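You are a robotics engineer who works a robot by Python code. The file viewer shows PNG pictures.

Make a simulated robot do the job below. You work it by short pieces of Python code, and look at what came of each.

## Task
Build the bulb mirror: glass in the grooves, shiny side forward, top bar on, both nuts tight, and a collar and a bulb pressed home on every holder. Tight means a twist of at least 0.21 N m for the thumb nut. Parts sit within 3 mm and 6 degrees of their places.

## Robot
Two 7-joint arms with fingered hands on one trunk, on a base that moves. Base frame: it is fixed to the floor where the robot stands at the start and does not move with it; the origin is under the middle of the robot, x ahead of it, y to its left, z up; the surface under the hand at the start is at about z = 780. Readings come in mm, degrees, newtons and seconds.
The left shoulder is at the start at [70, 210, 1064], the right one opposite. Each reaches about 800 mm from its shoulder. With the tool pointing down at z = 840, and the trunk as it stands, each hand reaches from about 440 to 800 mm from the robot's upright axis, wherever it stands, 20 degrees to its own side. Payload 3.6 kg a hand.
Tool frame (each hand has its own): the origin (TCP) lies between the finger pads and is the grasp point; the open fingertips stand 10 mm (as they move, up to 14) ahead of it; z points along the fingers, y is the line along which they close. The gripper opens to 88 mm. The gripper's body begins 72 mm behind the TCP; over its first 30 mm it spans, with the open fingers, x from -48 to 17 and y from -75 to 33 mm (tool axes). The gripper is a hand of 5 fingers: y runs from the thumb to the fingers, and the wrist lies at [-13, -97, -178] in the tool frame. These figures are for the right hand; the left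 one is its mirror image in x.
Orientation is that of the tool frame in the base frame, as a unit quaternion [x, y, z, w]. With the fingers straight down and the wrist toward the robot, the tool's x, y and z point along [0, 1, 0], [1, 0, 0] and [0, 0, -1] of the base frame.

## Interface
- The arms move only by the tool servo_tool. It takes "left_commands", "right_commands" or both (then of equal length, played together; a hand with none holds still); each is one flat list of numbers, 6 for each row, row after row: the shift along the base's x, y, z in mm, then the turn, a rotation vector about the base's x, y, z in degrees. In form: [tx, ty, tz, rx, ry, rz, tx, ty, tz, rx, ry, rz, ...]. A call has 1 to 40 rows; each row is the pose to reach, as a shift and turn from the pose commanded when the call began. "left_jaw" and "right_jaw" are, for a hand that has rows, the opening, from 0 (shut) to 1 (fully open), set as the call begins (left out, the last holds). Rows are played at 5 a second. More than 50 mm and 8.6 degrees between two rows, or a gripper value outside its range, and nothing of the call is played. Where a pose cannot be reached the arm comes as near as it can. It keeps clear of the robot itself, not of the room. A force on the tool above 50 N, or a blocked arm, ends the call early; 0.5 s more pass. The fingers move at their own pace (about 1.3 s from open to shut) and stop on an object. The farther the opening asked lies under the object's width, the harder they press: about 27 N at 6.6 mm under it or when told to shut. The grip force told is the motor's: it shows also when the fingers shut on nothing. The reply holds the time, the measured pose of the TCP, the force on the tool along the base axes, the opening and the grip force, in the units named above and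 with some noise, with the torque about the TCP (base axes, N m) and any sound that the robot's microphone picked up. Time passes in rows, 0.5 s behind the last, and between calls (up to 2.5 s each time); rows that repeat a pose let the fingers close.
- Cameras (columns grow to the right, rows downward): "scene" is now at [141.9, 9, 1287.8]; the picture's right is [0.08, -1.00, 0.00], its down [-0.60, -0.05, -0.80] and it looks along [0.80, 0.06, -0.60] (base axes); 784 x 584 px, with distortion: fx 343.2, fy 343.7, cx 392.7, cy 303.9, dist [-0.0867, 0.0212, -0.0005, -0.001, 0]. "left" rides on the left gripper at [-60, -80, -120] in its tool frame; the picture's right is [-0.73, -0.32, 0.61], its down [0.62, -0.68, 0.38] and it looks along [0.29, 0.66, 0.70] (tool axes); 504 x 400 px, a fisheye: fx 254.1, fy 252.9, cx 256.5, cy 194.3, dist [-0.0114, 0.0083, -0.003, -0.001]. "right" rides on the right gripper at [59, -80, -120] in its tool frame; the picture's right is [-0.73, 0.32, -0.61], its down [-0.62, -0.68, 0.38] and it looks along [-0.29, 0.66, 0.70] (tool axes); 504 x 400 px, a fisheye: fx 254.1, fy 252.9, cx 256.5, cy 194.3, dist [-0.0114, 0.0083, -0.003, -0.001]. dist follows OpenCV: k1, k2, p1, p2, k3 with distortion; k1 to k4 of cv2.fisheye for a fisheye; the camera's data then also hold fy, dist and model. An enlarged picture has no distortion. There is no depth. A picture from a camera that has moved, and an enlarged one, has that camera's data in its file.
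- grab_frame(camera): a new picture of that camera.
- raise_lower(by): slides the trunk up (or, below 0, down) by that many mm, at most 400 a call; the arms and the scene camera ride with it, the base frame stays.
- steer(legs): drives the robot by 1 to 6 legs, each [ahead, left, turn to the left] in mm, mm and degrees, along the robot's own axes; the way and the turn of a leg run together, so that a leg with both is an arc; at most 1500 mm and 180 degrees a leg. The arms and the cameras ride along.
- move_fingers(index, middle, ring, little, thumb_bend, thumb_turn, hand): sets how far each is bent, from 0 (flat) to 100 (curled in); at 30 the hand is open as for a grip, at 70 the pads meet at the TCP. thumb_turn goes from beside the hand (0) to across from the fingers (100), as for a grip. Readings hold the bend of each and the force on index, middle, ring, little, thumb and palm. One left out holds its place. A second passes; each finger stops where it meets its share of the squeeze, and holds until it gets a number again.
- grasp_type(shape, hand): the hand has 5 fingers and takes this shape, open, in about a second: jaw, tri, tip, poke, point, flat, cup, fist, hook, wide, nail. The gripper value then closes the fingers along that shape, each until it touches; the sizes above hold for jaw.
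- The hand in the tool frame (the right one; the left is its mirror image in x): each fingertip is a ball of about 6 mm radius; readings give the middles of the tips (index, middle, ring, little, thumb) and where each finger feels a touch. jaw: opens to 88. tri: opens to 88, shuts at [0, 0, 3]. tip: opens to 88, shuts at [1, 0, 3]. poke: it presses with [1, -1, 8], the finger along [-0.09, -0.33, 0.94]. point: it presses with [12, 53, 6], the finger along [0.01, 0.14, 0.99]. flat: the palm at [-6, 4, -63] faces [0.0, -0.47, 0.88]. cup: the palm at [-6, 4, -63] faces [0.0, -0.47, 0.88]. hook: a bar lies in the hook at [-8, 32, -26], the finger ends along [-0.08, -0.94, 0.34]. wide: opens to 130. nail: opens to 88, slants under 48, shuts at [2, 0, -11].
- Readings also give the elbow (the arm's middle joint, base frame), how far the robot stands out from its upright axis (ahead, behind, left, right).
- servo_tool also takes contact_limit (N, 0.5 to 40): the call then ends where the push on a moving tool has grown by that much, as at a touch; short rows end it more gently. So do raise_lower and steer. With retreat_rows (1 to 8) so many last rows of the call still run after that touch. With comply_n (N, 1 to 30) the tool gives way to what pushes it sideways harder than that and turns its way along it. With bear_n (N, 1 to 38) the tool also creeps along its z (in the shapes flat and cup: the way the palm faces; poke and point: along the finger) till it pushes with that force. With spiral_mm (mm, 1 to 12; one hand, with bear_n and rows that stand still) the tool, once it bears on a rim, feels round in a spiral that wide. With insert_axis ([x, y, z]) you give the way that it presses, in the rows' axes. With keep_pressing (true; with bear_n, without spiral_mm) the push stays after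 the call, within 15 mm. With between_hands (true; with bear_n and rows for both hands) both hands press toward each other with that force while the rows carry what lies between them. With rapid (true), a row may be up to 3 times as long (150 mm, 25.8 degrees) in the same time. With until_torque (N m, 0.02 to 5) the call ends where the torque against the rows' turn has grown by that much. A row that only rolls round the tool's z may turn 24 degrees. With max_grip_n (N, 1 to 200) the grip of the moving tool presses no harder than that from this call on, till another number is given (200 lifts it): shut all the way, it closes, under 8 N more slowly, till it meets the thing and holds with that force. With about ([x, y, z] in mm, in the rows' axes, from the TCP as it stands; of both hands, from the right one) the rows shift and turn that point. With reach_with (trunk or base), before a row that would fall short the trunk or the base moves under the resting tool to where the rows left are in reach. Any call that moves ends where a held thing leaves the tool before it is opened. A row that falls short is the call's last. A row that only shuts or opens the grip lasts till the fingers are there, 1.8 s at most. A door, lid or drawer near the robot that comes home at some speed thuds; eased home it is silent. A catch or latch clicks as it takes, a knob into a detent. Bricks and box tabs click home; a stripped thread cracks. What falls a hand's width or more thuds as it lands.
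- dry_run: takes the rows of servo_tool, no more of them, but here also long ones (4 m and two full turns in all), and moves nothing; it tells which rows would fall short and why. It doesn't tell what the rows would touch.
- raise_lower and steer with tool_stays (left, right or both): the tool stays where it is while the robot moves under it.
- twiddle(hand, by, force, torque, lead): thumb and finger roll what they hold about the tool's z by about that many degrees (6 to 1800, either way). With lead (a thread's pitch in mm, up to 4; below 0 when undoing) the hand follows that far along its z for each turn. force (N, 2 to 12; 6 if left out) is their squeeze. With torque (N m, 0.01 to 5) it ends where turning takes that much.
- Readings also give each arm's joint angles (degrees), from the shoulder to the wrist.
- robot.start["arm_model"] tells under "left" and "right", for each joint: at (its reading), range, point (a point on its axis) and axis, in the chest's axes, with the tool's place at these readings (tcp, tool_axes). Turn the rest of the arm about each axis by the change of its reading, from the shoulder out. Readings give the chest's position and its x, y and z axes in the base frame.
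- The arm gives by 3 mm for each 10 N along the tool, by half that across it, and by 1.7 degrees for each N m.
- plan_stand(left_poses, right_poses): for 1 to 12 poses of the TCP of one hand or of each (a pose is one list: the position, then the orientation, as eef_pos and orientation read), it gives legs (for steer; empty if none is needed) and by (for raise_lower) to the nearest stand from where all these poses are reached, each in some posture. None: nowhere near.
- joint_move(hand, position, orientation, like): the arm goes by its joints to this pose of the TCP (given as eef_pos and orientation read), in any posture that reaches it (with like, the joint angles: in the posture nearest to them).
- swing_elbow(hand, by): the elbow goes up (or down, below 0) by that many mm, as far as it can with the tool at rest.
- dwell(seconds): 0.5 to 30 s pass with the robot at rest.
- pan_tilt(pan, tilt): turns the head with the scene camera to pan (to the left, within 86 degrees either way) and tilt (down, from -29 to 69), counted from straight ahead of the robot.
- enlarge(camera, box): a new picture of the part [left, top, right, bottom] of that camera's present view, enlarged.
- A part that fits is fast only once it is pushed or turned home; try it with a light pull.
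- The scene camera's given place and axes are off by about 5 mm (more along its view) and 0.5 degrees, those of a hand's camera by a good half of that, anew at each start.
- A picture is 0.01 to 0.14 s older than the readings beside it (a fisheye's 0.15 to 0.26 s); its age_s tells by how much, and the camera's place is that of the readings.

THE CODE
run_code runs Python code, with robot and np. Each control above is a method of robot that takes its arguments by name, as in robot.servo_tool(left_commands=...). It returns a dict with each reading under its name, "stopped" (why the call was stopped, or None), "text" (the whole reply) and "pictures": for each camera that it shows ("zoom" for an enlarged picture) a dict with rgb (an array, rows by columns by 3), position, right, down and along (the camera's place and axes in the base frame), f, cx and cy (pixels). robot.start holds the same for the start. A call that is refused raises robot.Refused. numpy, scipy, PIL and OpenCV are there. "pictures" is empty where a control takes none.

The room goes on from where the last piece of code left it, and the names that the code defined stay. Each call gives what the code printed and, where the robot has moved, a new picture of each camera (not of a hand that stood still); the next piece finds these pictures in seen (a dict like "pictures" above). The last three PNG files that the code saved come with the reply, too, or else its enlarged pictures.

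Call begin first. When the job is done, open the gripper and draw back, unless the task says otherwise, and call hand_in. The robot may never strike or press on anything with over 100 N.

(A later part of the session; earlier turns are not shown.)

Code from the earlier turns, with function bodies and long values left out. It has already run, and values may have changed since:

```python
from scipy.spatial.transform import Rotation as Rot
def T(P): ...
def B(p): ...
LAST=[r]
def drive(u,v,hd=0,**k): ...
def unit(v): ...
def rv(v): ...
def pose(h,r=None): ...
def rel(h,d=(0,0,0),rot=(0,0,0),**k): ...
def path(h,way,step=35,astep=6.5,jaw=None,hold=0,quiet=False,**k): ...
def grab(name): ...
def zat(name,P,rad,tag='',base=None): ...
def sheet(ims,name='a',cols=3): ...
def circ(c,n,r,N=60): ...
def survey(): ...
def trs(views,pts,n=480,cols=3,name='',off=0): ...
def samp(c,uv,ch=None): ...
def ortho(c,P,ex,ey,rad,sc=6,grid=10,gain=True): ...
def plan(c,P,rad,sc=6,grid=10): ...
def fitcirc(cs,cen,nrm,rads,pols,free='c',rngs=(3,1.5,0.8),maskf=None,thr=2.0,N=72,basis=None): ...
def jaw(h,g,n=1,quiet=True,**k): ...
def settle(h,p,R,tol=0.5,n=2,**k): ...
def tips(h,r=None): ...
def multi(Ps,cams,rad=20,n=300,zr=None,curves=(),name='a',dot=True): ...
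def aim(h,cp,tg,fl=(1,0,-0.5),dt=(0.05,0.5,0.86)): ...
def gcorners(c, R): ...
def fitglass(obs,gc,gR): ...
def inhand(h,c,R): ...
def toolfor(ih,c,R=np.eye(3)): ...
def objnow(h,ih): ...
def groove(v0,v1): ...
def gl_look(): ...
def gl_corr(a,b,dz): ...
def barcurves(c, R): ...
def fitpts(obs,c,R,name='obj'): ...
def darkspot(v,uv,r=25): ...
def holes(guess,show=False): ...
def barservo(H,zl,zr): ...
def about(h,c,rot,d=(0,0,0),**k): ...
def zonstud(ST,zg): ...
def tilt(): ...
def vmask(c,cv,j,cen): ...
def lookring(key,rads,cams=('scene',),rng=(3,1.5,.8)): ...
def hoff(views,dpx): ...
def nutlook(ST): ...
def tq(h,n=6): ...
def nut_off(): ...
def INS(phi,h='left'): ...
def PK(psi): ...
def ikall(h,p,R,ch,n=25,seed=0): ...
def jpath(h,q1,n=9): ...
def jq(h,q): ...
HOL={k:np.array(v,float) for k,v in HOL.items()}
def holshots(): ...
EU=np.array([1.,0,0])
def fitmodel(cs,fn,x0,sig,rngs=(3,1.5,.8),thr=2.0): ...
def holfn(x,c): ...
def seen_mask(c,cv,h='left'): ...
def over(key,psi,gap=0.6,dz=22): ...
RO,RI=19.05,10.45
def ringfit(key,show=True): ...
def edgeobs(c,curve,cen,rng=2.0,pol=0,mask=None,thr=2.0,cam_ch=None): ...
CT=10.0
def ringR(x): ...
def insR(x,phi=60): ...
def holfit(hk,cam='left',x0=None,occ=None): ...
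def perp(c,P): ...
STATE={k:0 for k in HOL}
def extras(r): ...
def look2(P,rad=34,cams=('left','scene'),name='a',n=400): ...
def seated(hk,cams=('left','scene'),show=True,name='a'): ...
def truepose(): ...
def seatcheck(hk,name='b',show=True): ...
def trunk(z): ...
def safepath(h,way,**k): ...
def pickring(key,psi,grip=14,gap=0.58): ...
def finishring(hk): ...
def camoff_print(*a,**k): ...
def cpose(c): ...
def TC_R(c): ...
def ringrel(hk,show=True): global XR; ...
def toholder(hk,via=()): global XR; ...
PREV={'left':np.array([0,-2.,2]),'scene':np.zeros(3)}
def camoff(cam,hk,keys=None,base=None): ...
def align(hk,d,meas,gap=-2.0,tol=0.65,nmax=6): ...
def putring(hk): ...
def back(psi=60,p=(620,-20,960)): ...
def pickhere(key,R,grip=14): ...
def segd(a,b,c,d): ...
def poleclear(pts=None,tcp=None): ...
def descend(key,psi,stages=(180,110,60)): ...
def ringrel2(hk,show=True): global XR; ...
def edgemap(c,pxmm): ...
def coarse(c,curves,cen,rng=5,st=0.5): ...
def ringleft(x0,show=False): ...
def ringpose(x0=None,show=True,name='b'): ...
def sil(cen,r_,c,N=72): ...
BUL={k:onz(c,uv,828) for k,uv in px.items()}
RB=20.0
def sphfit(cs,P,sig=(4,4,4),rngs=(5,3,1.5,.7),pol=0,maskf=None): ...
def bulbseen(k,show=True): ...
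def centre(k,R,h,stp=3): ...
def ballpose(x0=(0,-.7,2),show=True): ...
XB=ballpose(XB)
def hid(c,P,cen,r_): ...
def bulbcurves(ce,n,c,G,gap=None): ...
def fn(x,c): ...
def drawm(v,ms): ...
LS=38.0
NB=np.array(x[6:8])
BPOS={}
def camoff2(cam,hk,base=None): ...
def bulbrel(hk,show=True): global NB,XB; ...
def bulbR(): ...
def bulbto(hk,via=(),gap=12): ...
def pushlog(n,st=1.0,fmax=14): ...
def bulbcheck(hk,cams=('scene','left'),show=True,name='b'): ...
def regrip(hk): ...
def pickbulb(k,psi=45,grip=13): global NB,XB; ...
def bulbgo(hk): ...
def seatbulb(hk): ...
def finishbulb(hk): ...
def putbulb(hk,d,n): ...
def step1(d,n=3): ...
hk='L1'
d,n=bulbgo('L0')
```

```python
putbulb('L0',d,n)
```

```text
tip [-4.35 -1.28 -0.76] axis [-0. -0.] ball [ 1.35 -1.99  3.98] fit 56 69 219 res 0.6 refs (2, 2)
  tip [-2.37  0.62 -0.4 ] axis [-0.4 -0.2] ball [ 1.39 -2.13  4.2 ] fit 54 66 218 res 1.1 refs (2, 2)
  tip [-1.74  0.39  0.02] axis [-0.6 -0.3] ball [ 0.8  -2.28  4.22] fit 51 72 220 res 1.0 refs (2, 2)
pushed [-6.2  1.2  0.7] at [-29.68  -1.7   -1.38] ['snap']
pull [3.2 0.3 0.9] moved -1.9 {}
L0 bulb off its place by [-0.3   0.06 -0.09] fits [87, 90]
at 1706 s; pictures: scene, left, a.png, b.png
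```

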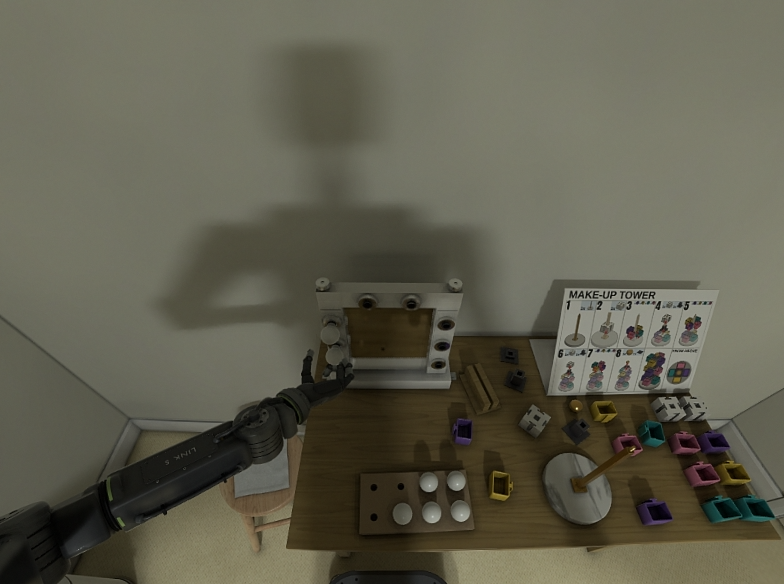

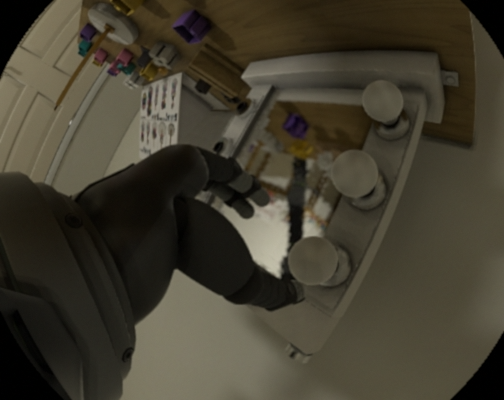

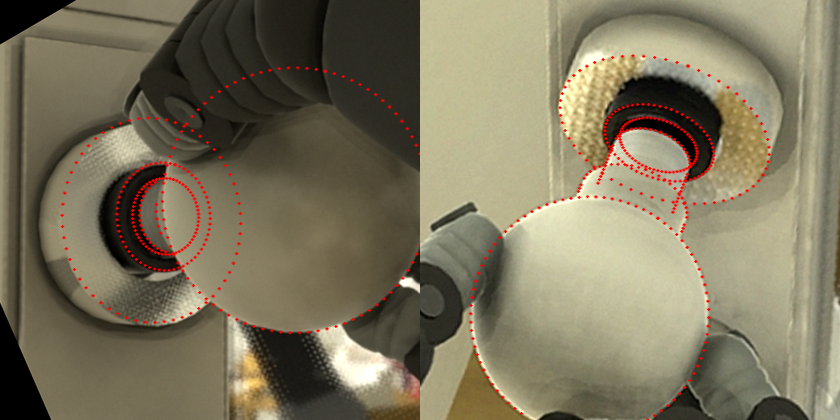

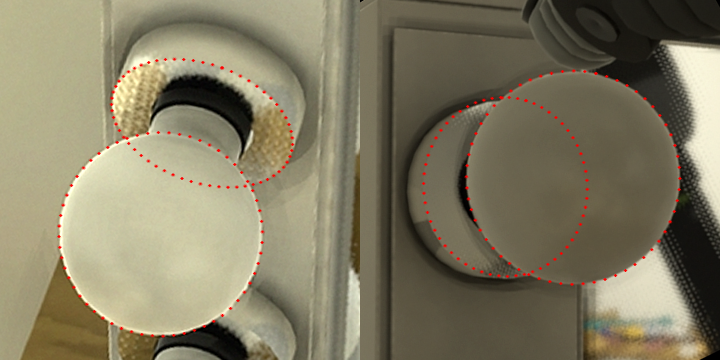

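```python
def pickbulb(k,psi=45,grip=13):
    global XB,NB
    R=PK(psi); p0,R0=pose('left'); way=[]
    if R0[2,2]>-0.9: way+=[((690,p0[1],max(p0[2],930)),None),((625,(p0[1]+BUL[k][1])/2,max(950,p0[2]-40)),PK(55))]
    way+=[(BUL[k]+[25,5,105],R),(BUL[k]+[0,0,45],R)]
    safepath('left',way,step=18,astep=6,hold=2,quiet=True,jaw=0.62)
    centre(k,R,18); centre(k,R,2.3,2)
    x,e=bulbseen(k,False); p,Rr=cpose(grab('left')); xb=Rr.T@(x-p); print('before closing',xb)
    if abs(xb[0])>1.0 or abs(xb[1]+.7)>1.8 or abs(xb[2]-2.0)>1.2:
        rel('left',Rr@(xb-[0,-.7,2.0])*0.7,step=1,hold=2,quiet=True); x,e=bulbseen(k,False); p,Rr=cpose(grab('left')); xb=Rr.T@(x-p); print('before closing',xb)
    r=jaw('left',0.0,6,max_grip_n=grip)
    r=rel('left',(0,0,14),step=2,contact_limit=5,quiet=True); assert not r['stopped']
    r=rel('left',(4,0,45),step=8,hold=1,quiet=True); assert not r['stopped'] and r['left_finger_gap']>27
    XB=ballpose(xb); NB=np.zeros(2); print(r['left_finger forces'],r['left_joint angles'])
r=rel('left',(-35,0,0),step=10,quiet=True)
drive(200,50)
pickbulb('n1')
d,n=bulbgo('TL')
```

```text
base [197.92  52.83   0.2 ] None
n1 seen [484.77 101.26 824.78] (0.02, 80, 82)
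n1 seen [484.55 102.19 826.23] (0.02, 89, 89)
n1 seen [485.16 101.5  824.88] (0.03, 70, 70)
before closing [0.3  0.3  2.04]
ball in tool [ 0.2  -1.32  1.46] (0.03, 53, 54)
[6.2, 6.5, 0.0, 0.0, 12.1, 0.0] [-4.1, 33.8, -53.3, 112.2, 6.4, -46.2, 16.1]
t=1737.8 stop=None
 l T=[ 758.4  175.  1102.5] z=[1.000 0.001 -0.000] y=[0.001 -0.863 -0.505] F=[-0.1  0.4 -0.3] M=[-0.    0.02  0.01] gap=32.1 grip=12.9 ff=[6.5, 6.7, 0.1, 0.0, 11.6, 0.0] q=[34, 49, -66, 110, -14, -24, -46]
 {'left_mean force': [0.29, 0.04, -0.32], 'left_touch': [[-6.1, 17.8, 3.4], [5.8, 18.7, 3.1], None, None, [0.4, -21.5, 1.7]], 'right_mean force': [0.13, 0.01, 0.15]}
  tip [-9.96 -0.95 -2.39] axis [-0.7 -1.1] ball [ 0.53 -1.45  1.18] fit 56 69 216 res 0.5 refs (2, 3)
at 1738 s; pictures: scene, right, left, b.png, a.png
```

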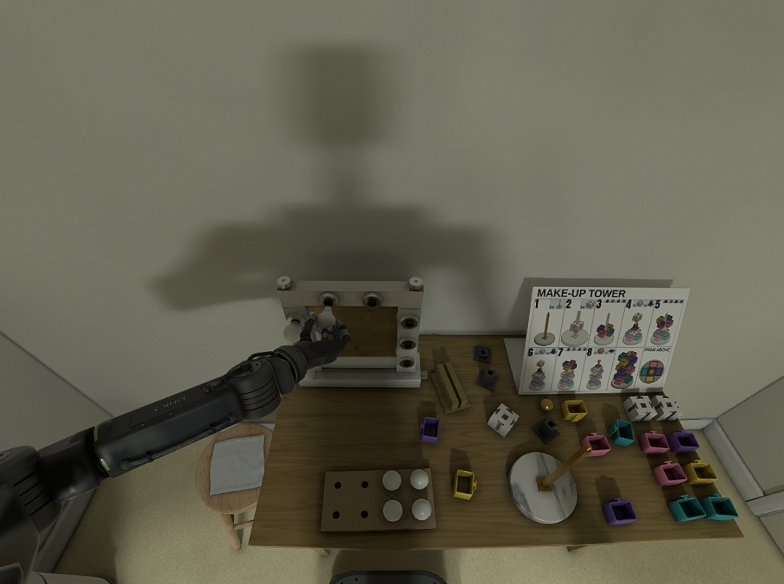

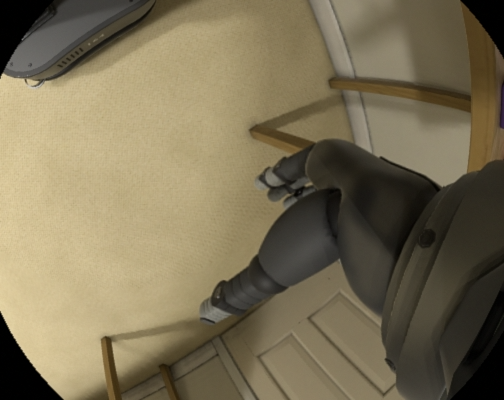

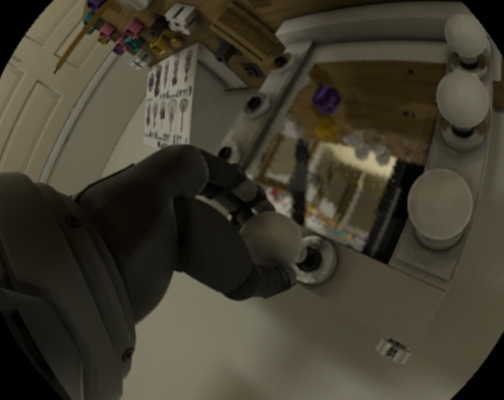

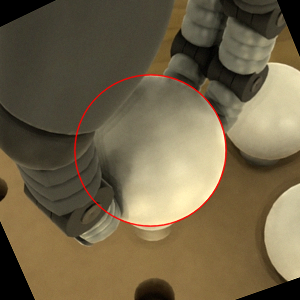

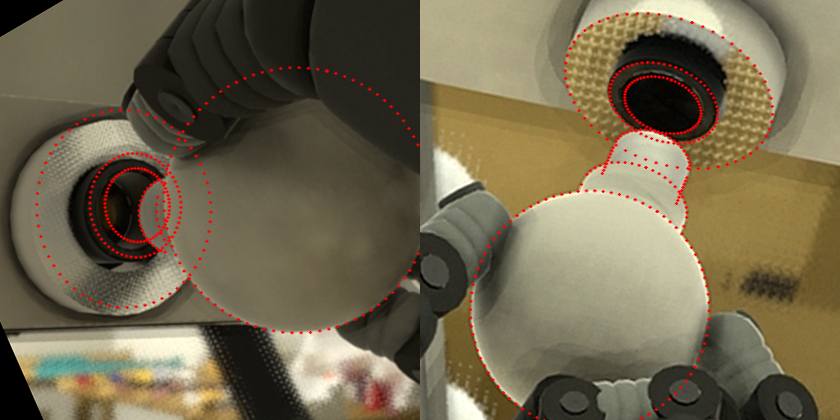

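```python
_co2=camoff2
def camoff3(cam,hk,base=None):
    base=base or grab(cam); o=_co2(cam,hk,base); lst=list(getattr(_co2,'last',[])) if o is not None else []
    o0=PREV[cam] if o is None else o
    c=zat(cam,HOL[hk]+[7,0,0]+o0,34,base=base)
    if c is None or STATE[hk]>1 and False: return o
    p,R=pose('left'); ball=(p+R@XB) if LAST[0]['left_finger_gap']<40 else HOL[hk]-[26,0,0]
    def fn(x,c):
        ce=HOL[hk]+x+[3.75,0,-0.45]; n=unit([1,0,0.013]); d=unit((ce-c['position'])*[0,1,1])
        a=circ(ce,n,RO,90); f=circ(ce+n*CT,n,RO,90)
        vis=lambda P: ~hid(c,P,ball,RB+4)&~hid(c,P,ball+[30,0,0],11)
        return [(a,ce,0,vis(a)),(f,ce+n*CT,0,vis(f)&((f-ce)@d<-5))]
    x,e=fitmodel([c],fn,o0,[.8,1,1],rngs=(1.6,1,.6),thr=1.0)
    if e[1]<40: return o
    E,a=perp(c,HOL[hk]); dx=E.T@(E@(x-o0)); camoff3.dx[cam]=np.round(dx,1)
    camoff2.last=lst+[('own',e[1])]
    return o0+0.75*dx
camoff3.dx={}
def _co2w(cam,hk,base=None): return camoff3(cam,hk,base)
import types
_co2=types.FunctionType(camoff2.__code__,globals(),'_co2',camoff2.__defaults__)
camoff2=camoff3
d,n=bulbrel('TL'); print(camoff3.dx,camoff3.last)
```

```text
tip [-10.96  -1.24  -1.22] axis [-0.7 -1.1] ball [ 0.52 -1.47  1.15] fit 57 69 216 res 1.2 refs (1, 1)
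{'left': array([ 0.6,  0.9, -1.7]), 'scene': array([0.1, 0.2, 0.1])} [('own', 110)]
at 1739 s; pictures: scene, a.png
```

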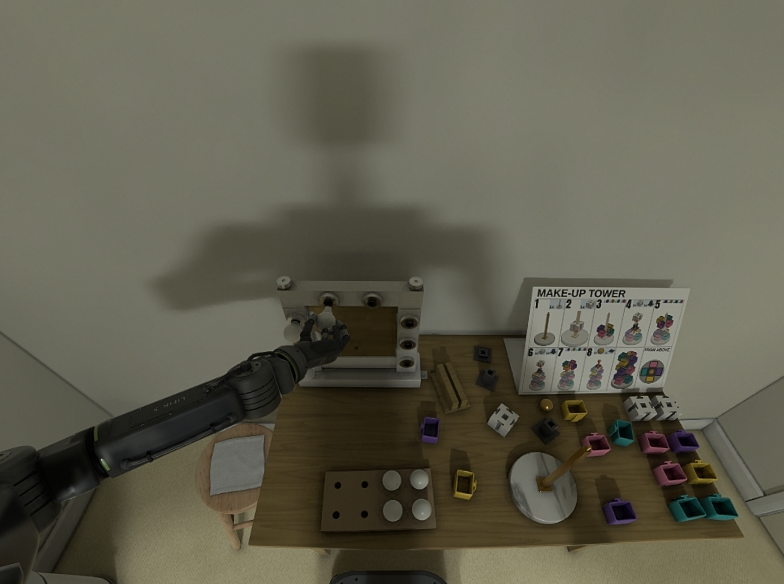

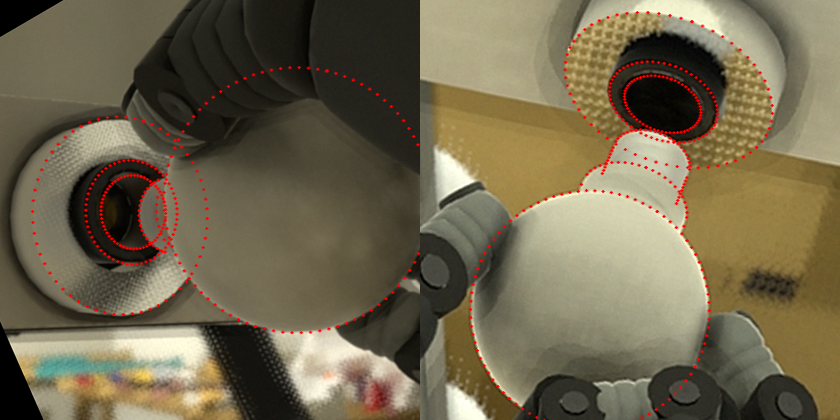

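```python
putbulb('TL',d,n)
```

```text
tip [-3.83 -0.94  0.26] axis [-0.3 -0.2] ball [ 0.24 -1.17  1.57] fit 53 66 209 res 1.3 refs (1, 1)
  tip [-3.83 -0.27 -1.38] axis [-0.3 -0.2] ball [ 0.25 -1.19  1.54] fit 53 65 213 res 1.2 refs (1, 1)
  tip [-1.97  0.15 -0.52] axis [-0.5 -0.1] ball [-0.12 -1.54  1.01] fit 53 70 210 res 0.4 refs (1, 1)
pushed [-6.2  1.4 -2.7] at [-26.48  -1.46  -0.01] ['snap']
pull [ 2.6 -0.4 -2. ] moved -1.9 {}
TL bulb off its place by [-0.65  0.16  0.69] fits [91, 90]
at 1763 s; pictures: scene, left, a.png, b.png
```

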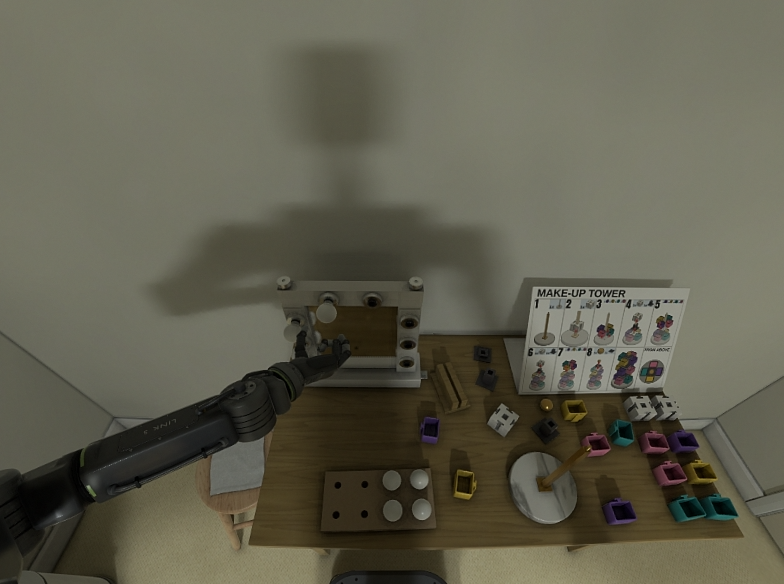

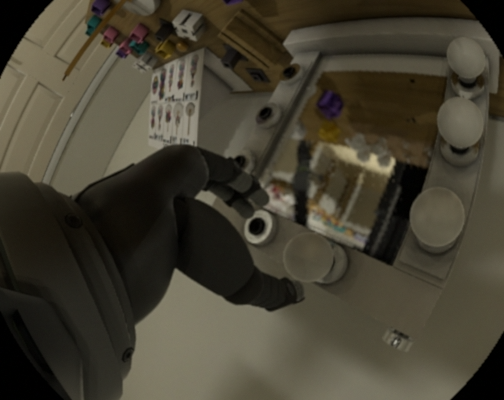

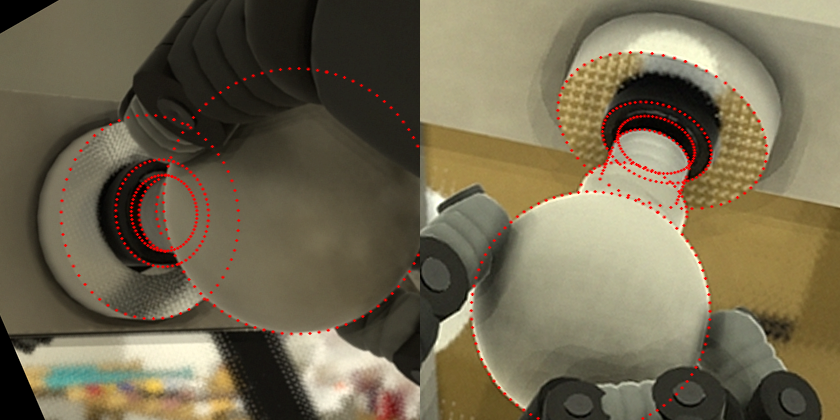

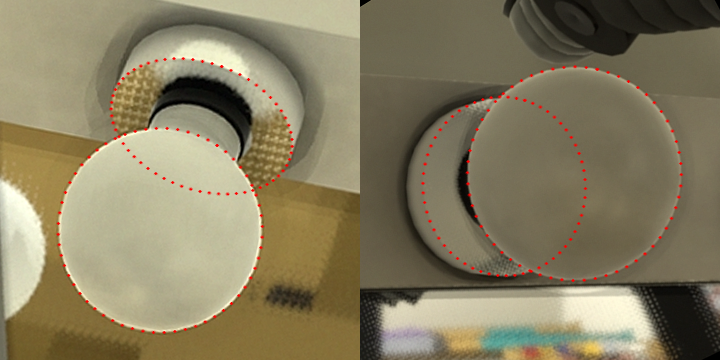

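```python
r=rel('left',(-35,0,0),step=10,quiet=True)
drive(200,-40)
pickbulb('f2')
d,n=bulbgo('TR'); print(camoff3.dx)
```

```text
base [199.3  -41.46   0.  ] None
f2 seen [547.77  44.11 824.28] (0.02, 91, 91)
f2 seen [546.81  44.84 824.63] (0.02, 82, 83)
f2 seen [546.83  45.45 826.16] (0.03, 65, 66)
before closing [ 0.55 -2.02  2.57]
ball in tool [ 0.63 -1.42  2.22] (0.04, 56, 56)
[6.6, 6.0, 0.0, 0.0, 12.5, 0.0] [1.7, 35.2, -48.3, 106.3, 20.5, -43.6, 6.2]
t=1791.8 stop=None
 l T=[ 757.8   85.2 1103.7] z=[1.000 0.001 0.004] y=[0.003 -0.869 -0.495] F=[-1.2  0.1  0. ] M=[ 0.01 -0.    0.  ] gap=31.7 grip=13.7 ff=[6.6, 6.4, 0.0, 0.0, 11.5, 0.0] q=[30, 49, -62, 111, -13, -23, -48]
 {'left_mean force': [0.97, 0.3, -0.64], 'left_touch': [[-5.4, 18.8, 2.8], [5.9, 17.9, 2.7], None, None, [-2.6, -20.6, 1.6]], 'right_mean force': [0.32, -0.05, 0.64]}
  tip [-15.44   0.98   0.94] axis [ 0.  -0.7] ball [ 0.83 -1.63 -1.07] fit 50 65 211 res 0.4 refs (1, 1)
{'left': array([ 0. ,  0. , -0.3]), 'scene': array([ 0.3, -0.1,  0.2])}
at 1792 s; pictures: scene, right, left, b.png, a.png
```

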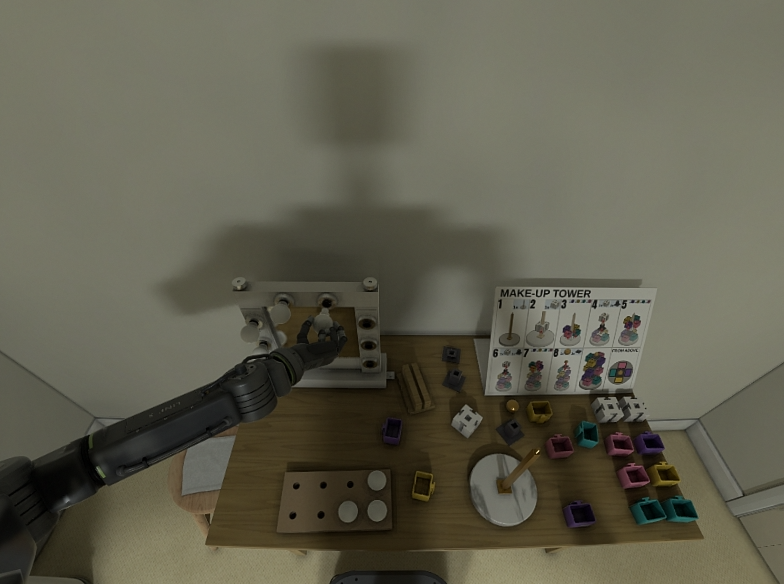

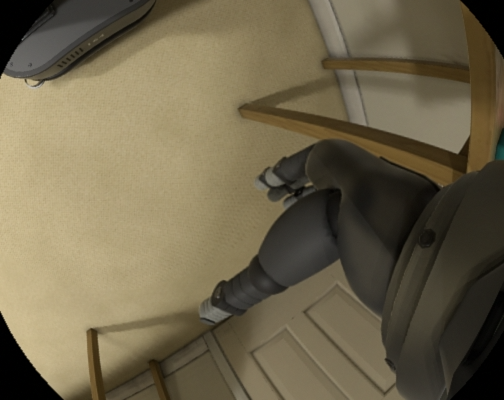

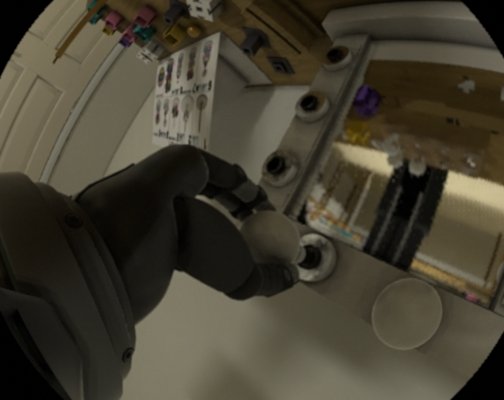

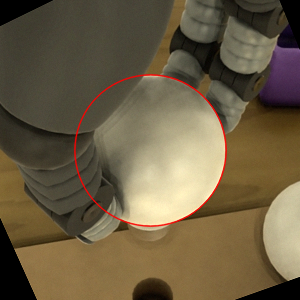

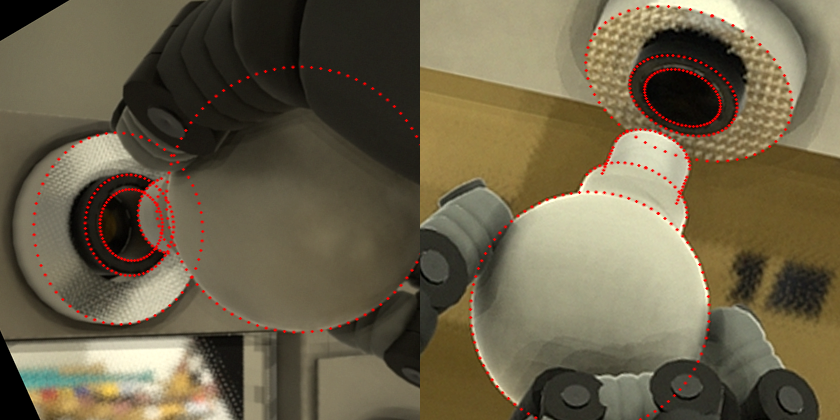

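```python
putbulb('TR',d,n)
```

```text
tip [-2.12 -1.72  0.22] axis [-0.3  0. ] ball [ 1.66 -1.37 -0.43] fit 55 67 217 res 0.6 refs (1, 1)
  tip [-2.17 -0.95 -0.44] axis [-0.3  0.1] ball [ 1.73 -1.14 -0.09] fit 57 68 220 res 0.8 refs (1, 1)
  tip [-2.26 -0.24 -0.01] axis [-0.3  0.1] ball [ 1.74 -1.13 -0.08] fit 52 69 221 res 0.9 refs (1, 1)
pushed [-5.8  1.1 -1.8] at [-23.95  -0.57  -1.87] ['snap']
pull [2.9 2.2 0.3] moved -0.4 {}
TR bulb off its place by [-0.9   0.01  0.44] fits [91, 88]
at 1819 s; pictures: scene, left, a.png, b.png
```

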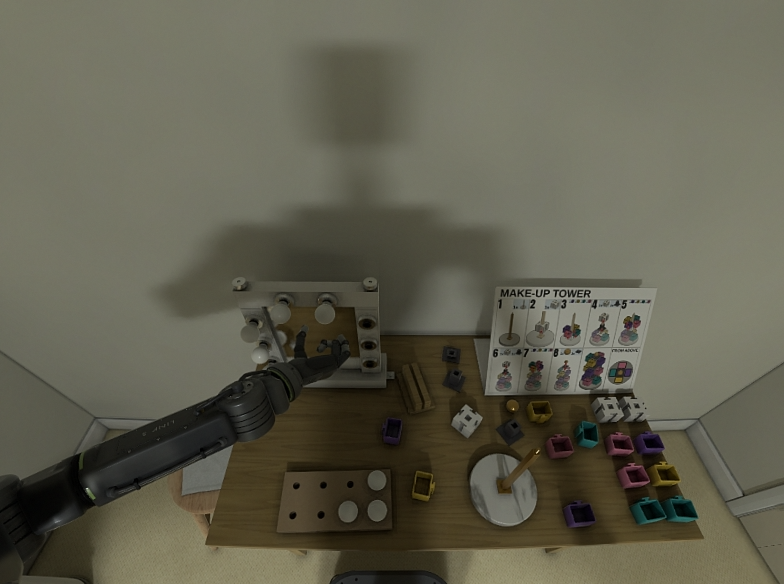

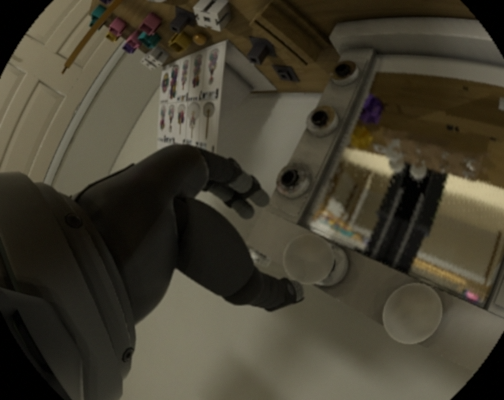

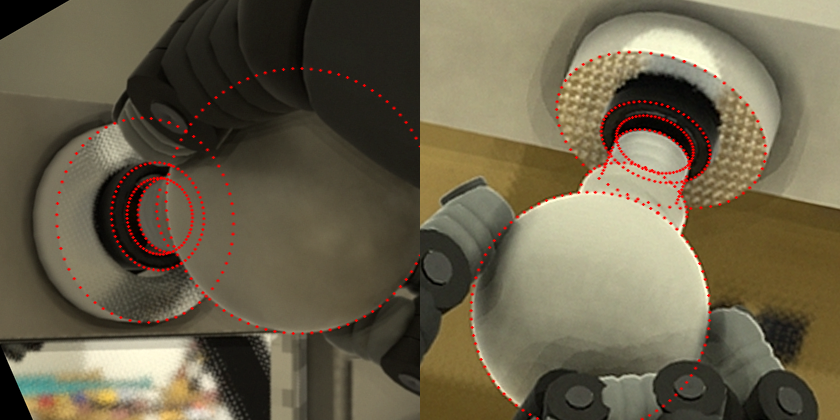

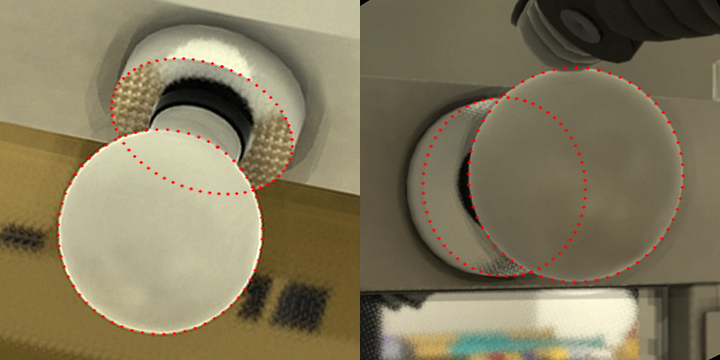

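```python
r=rel('left',(-40,0,0),step=10,quiet=True)
drive(200,-120); print(pose('left')[0])
trunk(1280); print(pose('left')[0],poleclear())
pickbulb('f3')
d,n=bulbgo('R2'); print(camoff3.dx)
```

```text
base [ 200.36 -116.94    0.  ] None
[ 689.54    9.63 1102.6 ]
[690.03   7.9  985.2 ] [464, 323, 279]
f3 seen [549.61 -16.08 824.19] (0.03, 91, 91)
f3 seen [549.03 -15.97 824.78] (0.02, 89, 90)
f3 seen [548.73 -14.88 825.53] (0.03, 68, 68)
before closing [ 0.46 -1.51  1.94]
ball in tool [ 0.3  -1.51  1.43] (0.04, 55, 56)
[6.0, 6.4, 0.0, 0.1, 12.1, 0.0] [5.2, 44.0, -43.1, 128.6, 27.8, -61.2, 11.9]
t=1849.9 stop=None
 l T=[758.8   9.9 876.8] z=[1.000 -0.004 -0.003] y=[-0.005 -0.866 -0.500] F=[-0.4 -0.5 -0.5] M=[-0.05  0.01  0.01] gap=31.7 grip=13.5 ff=[7.0, 6.1, 0.1, 0.0, 12.6, 0.0] q=[16, 36, -51, 91, -34, -8, -42]
 {'left_mean force': [0.35, 0.04, -0.73], 'left_touch': [[-6.6, 18.0, 2.7], [5.6, 18.3, 3.2], None, None, [0.4, -21.2, 2.1]], 'right_mean force': [0.25, -0.12, 0.52]}
  tip [-9.61  2.84 -3.1 ] axis [ 0.3 -1. ] ball [ 0.25 -1.01  1.58] fit 49 61 219 res 0.3 refs (1, 1)
{'left': array([-0. , -0. ,  0.2]), 'scene': array([-0.1,  0.1, -0. ])}
at 1850 s; pictures: scene, right, left, b.png, a.png
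```

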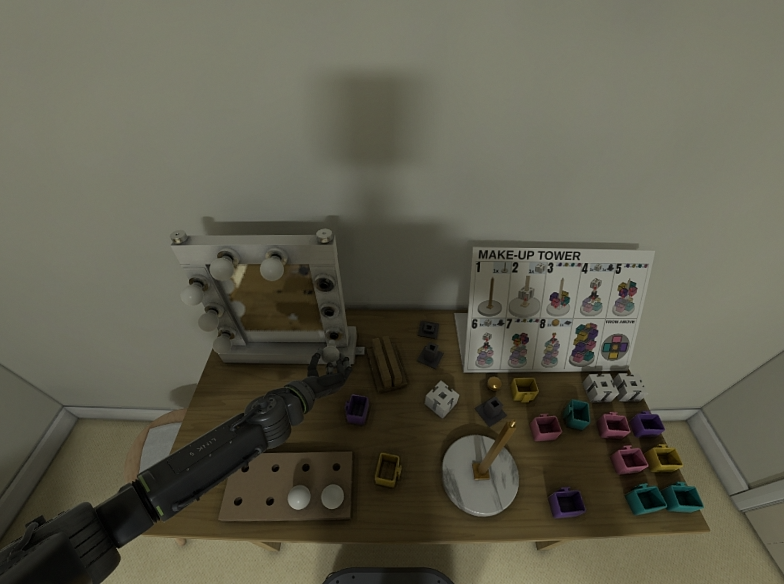

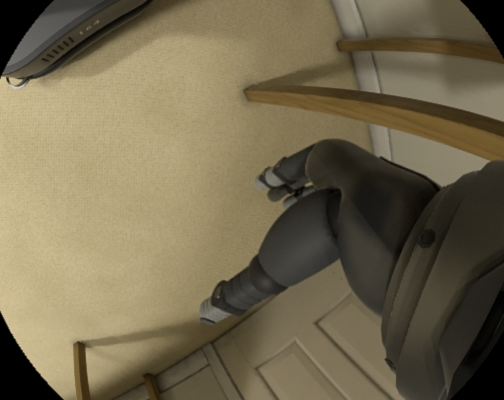

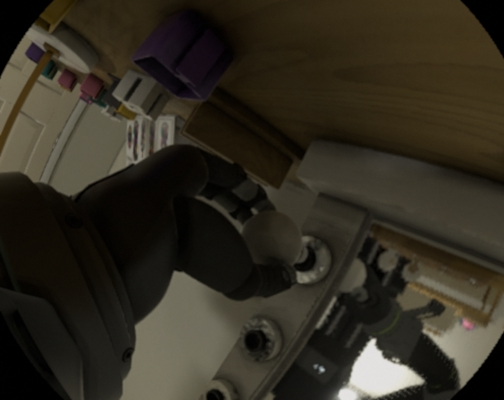

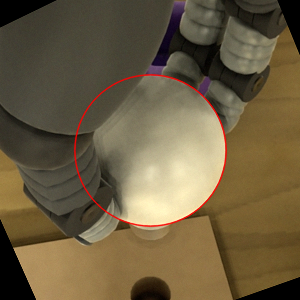

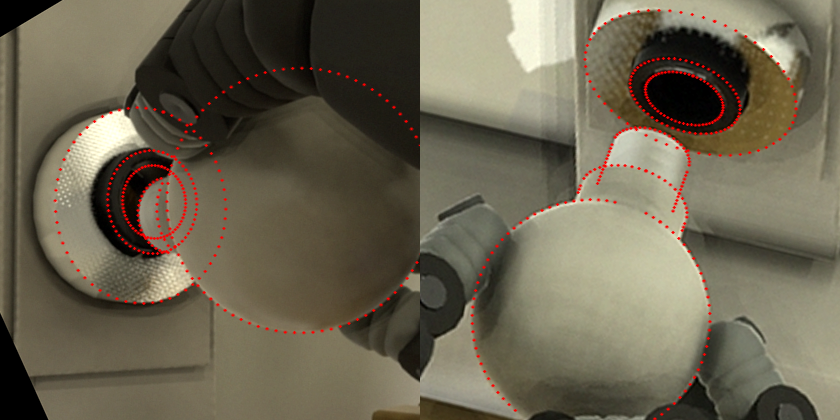

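```python
putbulb('R2',d,n)
```

```text
tip [-4.79 -2.12  0.85] axis [-1.   1.5] ball [ 0.27 -1.25  1.55] fit 51 59 217 res 0.2 refs (1, 1)
  tip [-2.45 -0.08  1.4 ] axis [-1.1  1.6] ball [ 0.57 -1.43  1.04] fit 50 55 207 res 0.6 refs (1, 1)
  tip [-2.52 -1.24  0.3 ] axis [-1.4  1.7] ball [ 0.63 -0.97  2.01] fit 51 59 210 res 1.5 refs (1, 1)
  tip [-1.41 -0.05 -0.3 ] axis [-1.   2.5] ball [ 0.55 -1.02  1.79] fit 55 60 213 res 0.1 refs (1, 1)
pushed [-5.4  0.4  4.1] at [-27.32  -0.75  -1.14] ['snap']
pull [ 4.  -1.5  4.4] moved -1.8 {}
R2 bulb off its place by [-0.82  0.15  0.73] fits [61, 76]
at 1878 s; pictures: scene, left, a.png, b.png
```

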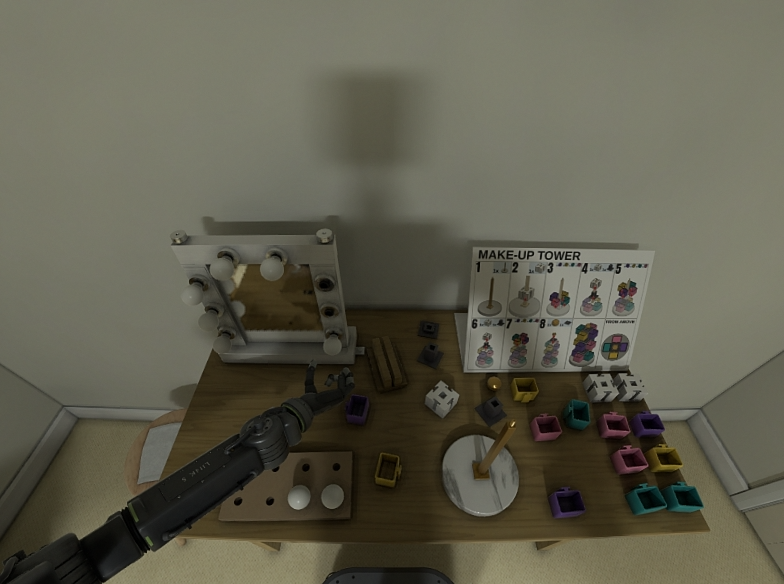

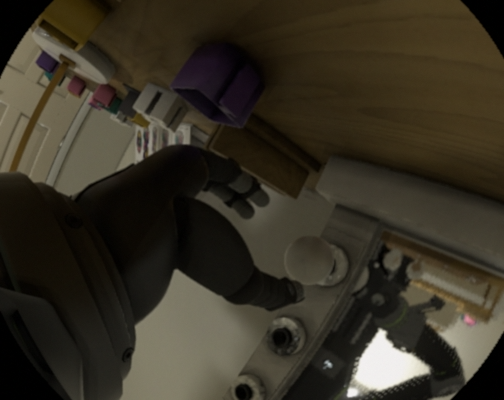

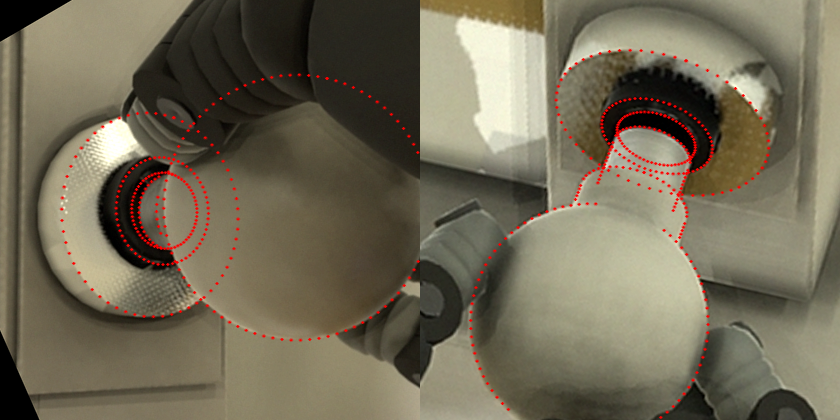

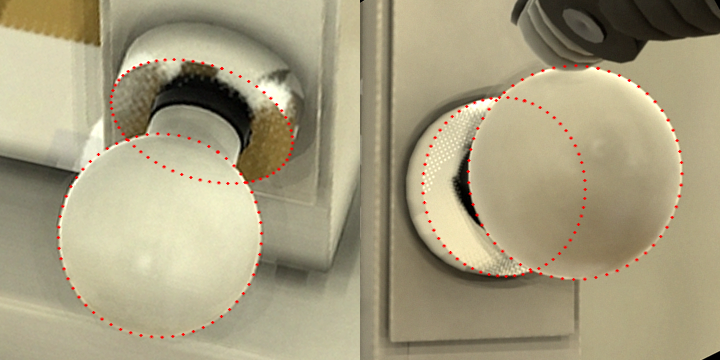

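```python
r=rel('left',(-20,0,40),step=10,quiet=True)
trunk(1345); print(pose('left')[0],poleclear())
pickbulb('n2')
d,n=bulbgo('R1'); print(camoff3.dx)
```

```text
[702.29   5.83 981.4 ] [497, 322, 283]
n2 seen [487.16  42.88 824.47] (0.02, 81, 81)
n2 seen [487.82  42.97 825.37] (0.03, 82, 86)
n2 seen [487.83  41.96 824.85] (0.04, 71, 73)
before closing [-1.01 -0.43  2.41]
n2 seen [486.45  42.89 825.31] (0.03, 69, 69)
before closing [-0.19  0.13  1.32]
ball in tool [-0.43 -1.21  0.24] (0.03, 49, 50)
[6.9, 6.7, 0.0, 0.0, 13.1, 0.0] [-12.5, 54.7, -39.7, 125.3, 22.6, -40.4, 11.1]
t=1907.7 stop=None
 l T=[757.6   5.8 959.7] z=[1.000 -0.004 0.001] y=[-0.003 -0.867 -0.497] F=[ 0.5 -0.2  0.4] M=[ 0.02 -0.04  0.  ] gap=31.7 grip=12.8 ff=[6.8, 6.7, 0.0, 0.1, 13.1, 0.0] q=[19, 38, -54, 94, -30, -11, -44]
 {'left_mean force': [0.12, 0.14, -0.32], 'left_touch': [[-5.0, 17.7, 2.7], [7.0, 17.6, 2.3], None, None, [-0.8, -19.5, 2.5]], 'right_mean force': [-0.18, 0.15, -0.02]}
  tip [-10.64  -1.72   0.31] axis [-1.7  1.2] ball [-0.24 -1.28 -0.09] fit 53 50 205 res 0.6 refs (1, 1)
{'left': array([ 0.1,  0.1, -0. ]), 'scene': array([0. , 0.2, 0.1])}
at 1908 s; pictures: scene, right, left, b.png, a.png
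```

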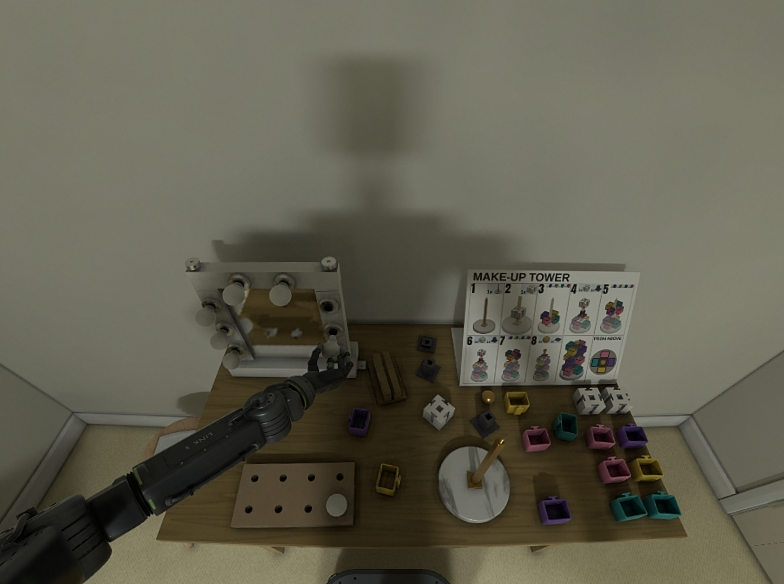

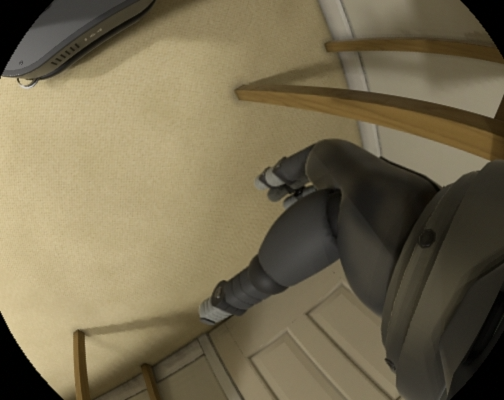

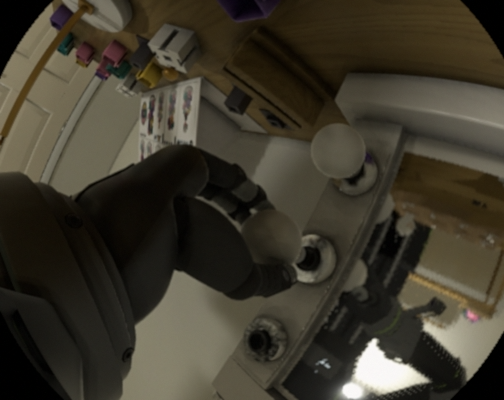

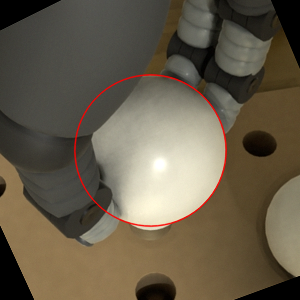

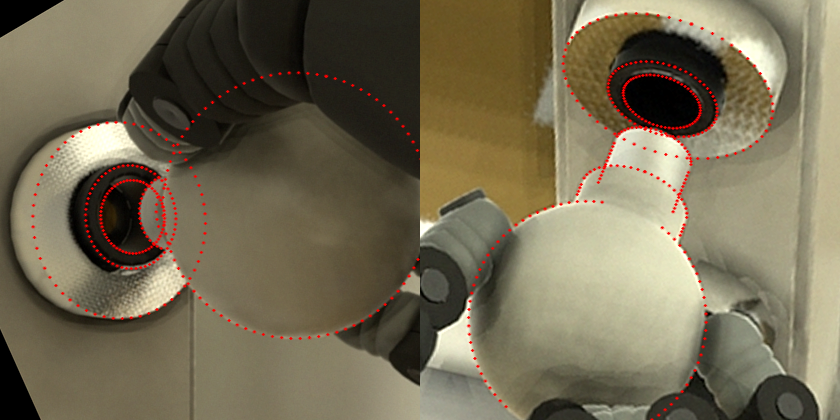

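```python
putbulb('R1',d,n)
```

```text
tip [-3.5  -0.06 -0.35] axis [ 0.  -0.1] ball [-0.28 -1.63 -0.49] fit 56 57 196 res 1.5 refs (1, 1)
pushed [-6.6  1.2  1.1] at [-26.25  -0.13  -0.09] ['snap']
pull [4.4 2.  2.6] moved -0.2 {}
R1 bulb off its place by [-0.92  0.03  0.77] fits [73, 83]
at 1931 s; pictures: scene, left, a.png, b.png
```

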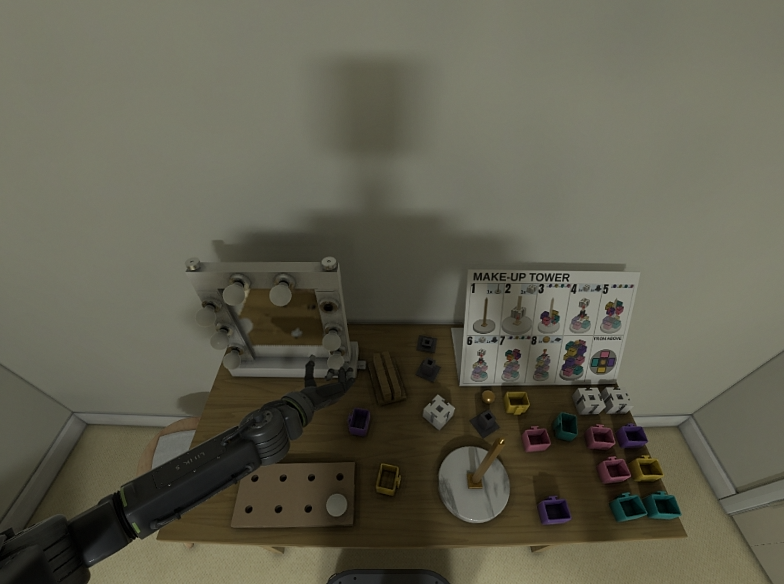

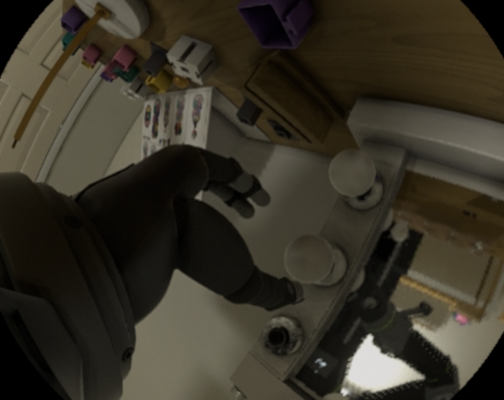

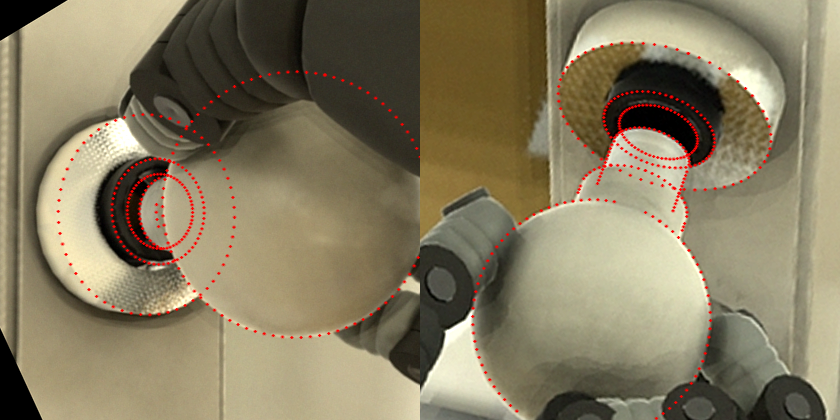

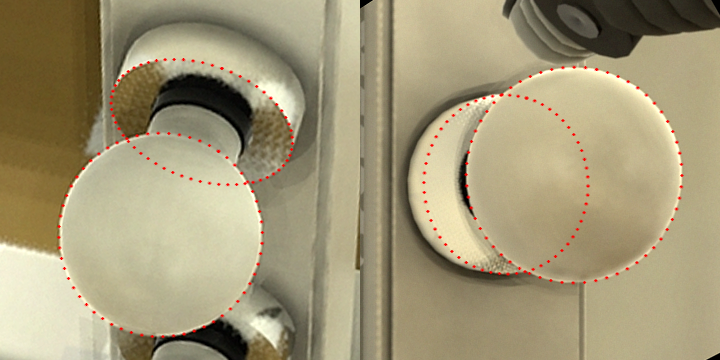

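```python
r=rel('left',(-25,0,10),step=10,quiet=True)
trunk(1400); print(pose('left')[0],poleclear())
pickbulb('n3')
d,n=bulbgo('R0'); print(camoff3.dx)
```

```text
[ 698.28    4.81 1026.7 ] [524, 319, 280]
n3 seen [488.45 -16.07 824.56] (0.02, 91, 91)
n3 seen [489.85 -18.64 825.35] (0.03, 80, 80)
n3 seen [489.05 -16.81 824.91] (0.03, 69, 70)
before closing [-1.13 -1.13  0.41]
n3 seen [488.72 -16.1  824.52] (0.03, 66, 66)
before closing [ 0.65 -0.42  1.6 ]
ball in tool [ 1.17 -2.32  0.57] (0.02, 53, 53)
[6.8, 6.2, 0.0, 0.0, 13.2, 0.0] [-11.5, 37.6, -42.5, 113.6, 15.3, -42.0, 5.2]
t=1962.9 stop=None
 l T=[ 756.3    7.  1039.4] z=[1.000 -0.005 -0.007] y=[-0.007 -0.864 -0.504] F=[ 0.8  0.5 -0.4] M=[-0.01  0.    0.01] gap=31.6 grip=13.0 ff=[7.0, 6.2, 0.0, 0.1, 12.6, 0.1] q=[22, 42, -57, 100, -22, -15, -47]
 {'left_mean force': [0.2, -0.15, -0.22], 'left_touch': [[-5.2, 16.6, 2.1], [6.9, 17.3, 3.3], None, None, [1.2, -22.2, 1.8]], 'right_mean force': [-0.09, 0.18, 0.11]}
  tip [-12.3    0.43   0.19] axis [-2.1 -2.3] ball [ 1.63 -2.61  0.74] fit 51 62 213 res 0.7 refs (1, 1)
{'left': array([ 0.2,  0.3, -0.9]), 'scene': array([0. , 0.2, 0.1])}
at 1963 s; pictures: scene, right, left, b.png, a.png
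```

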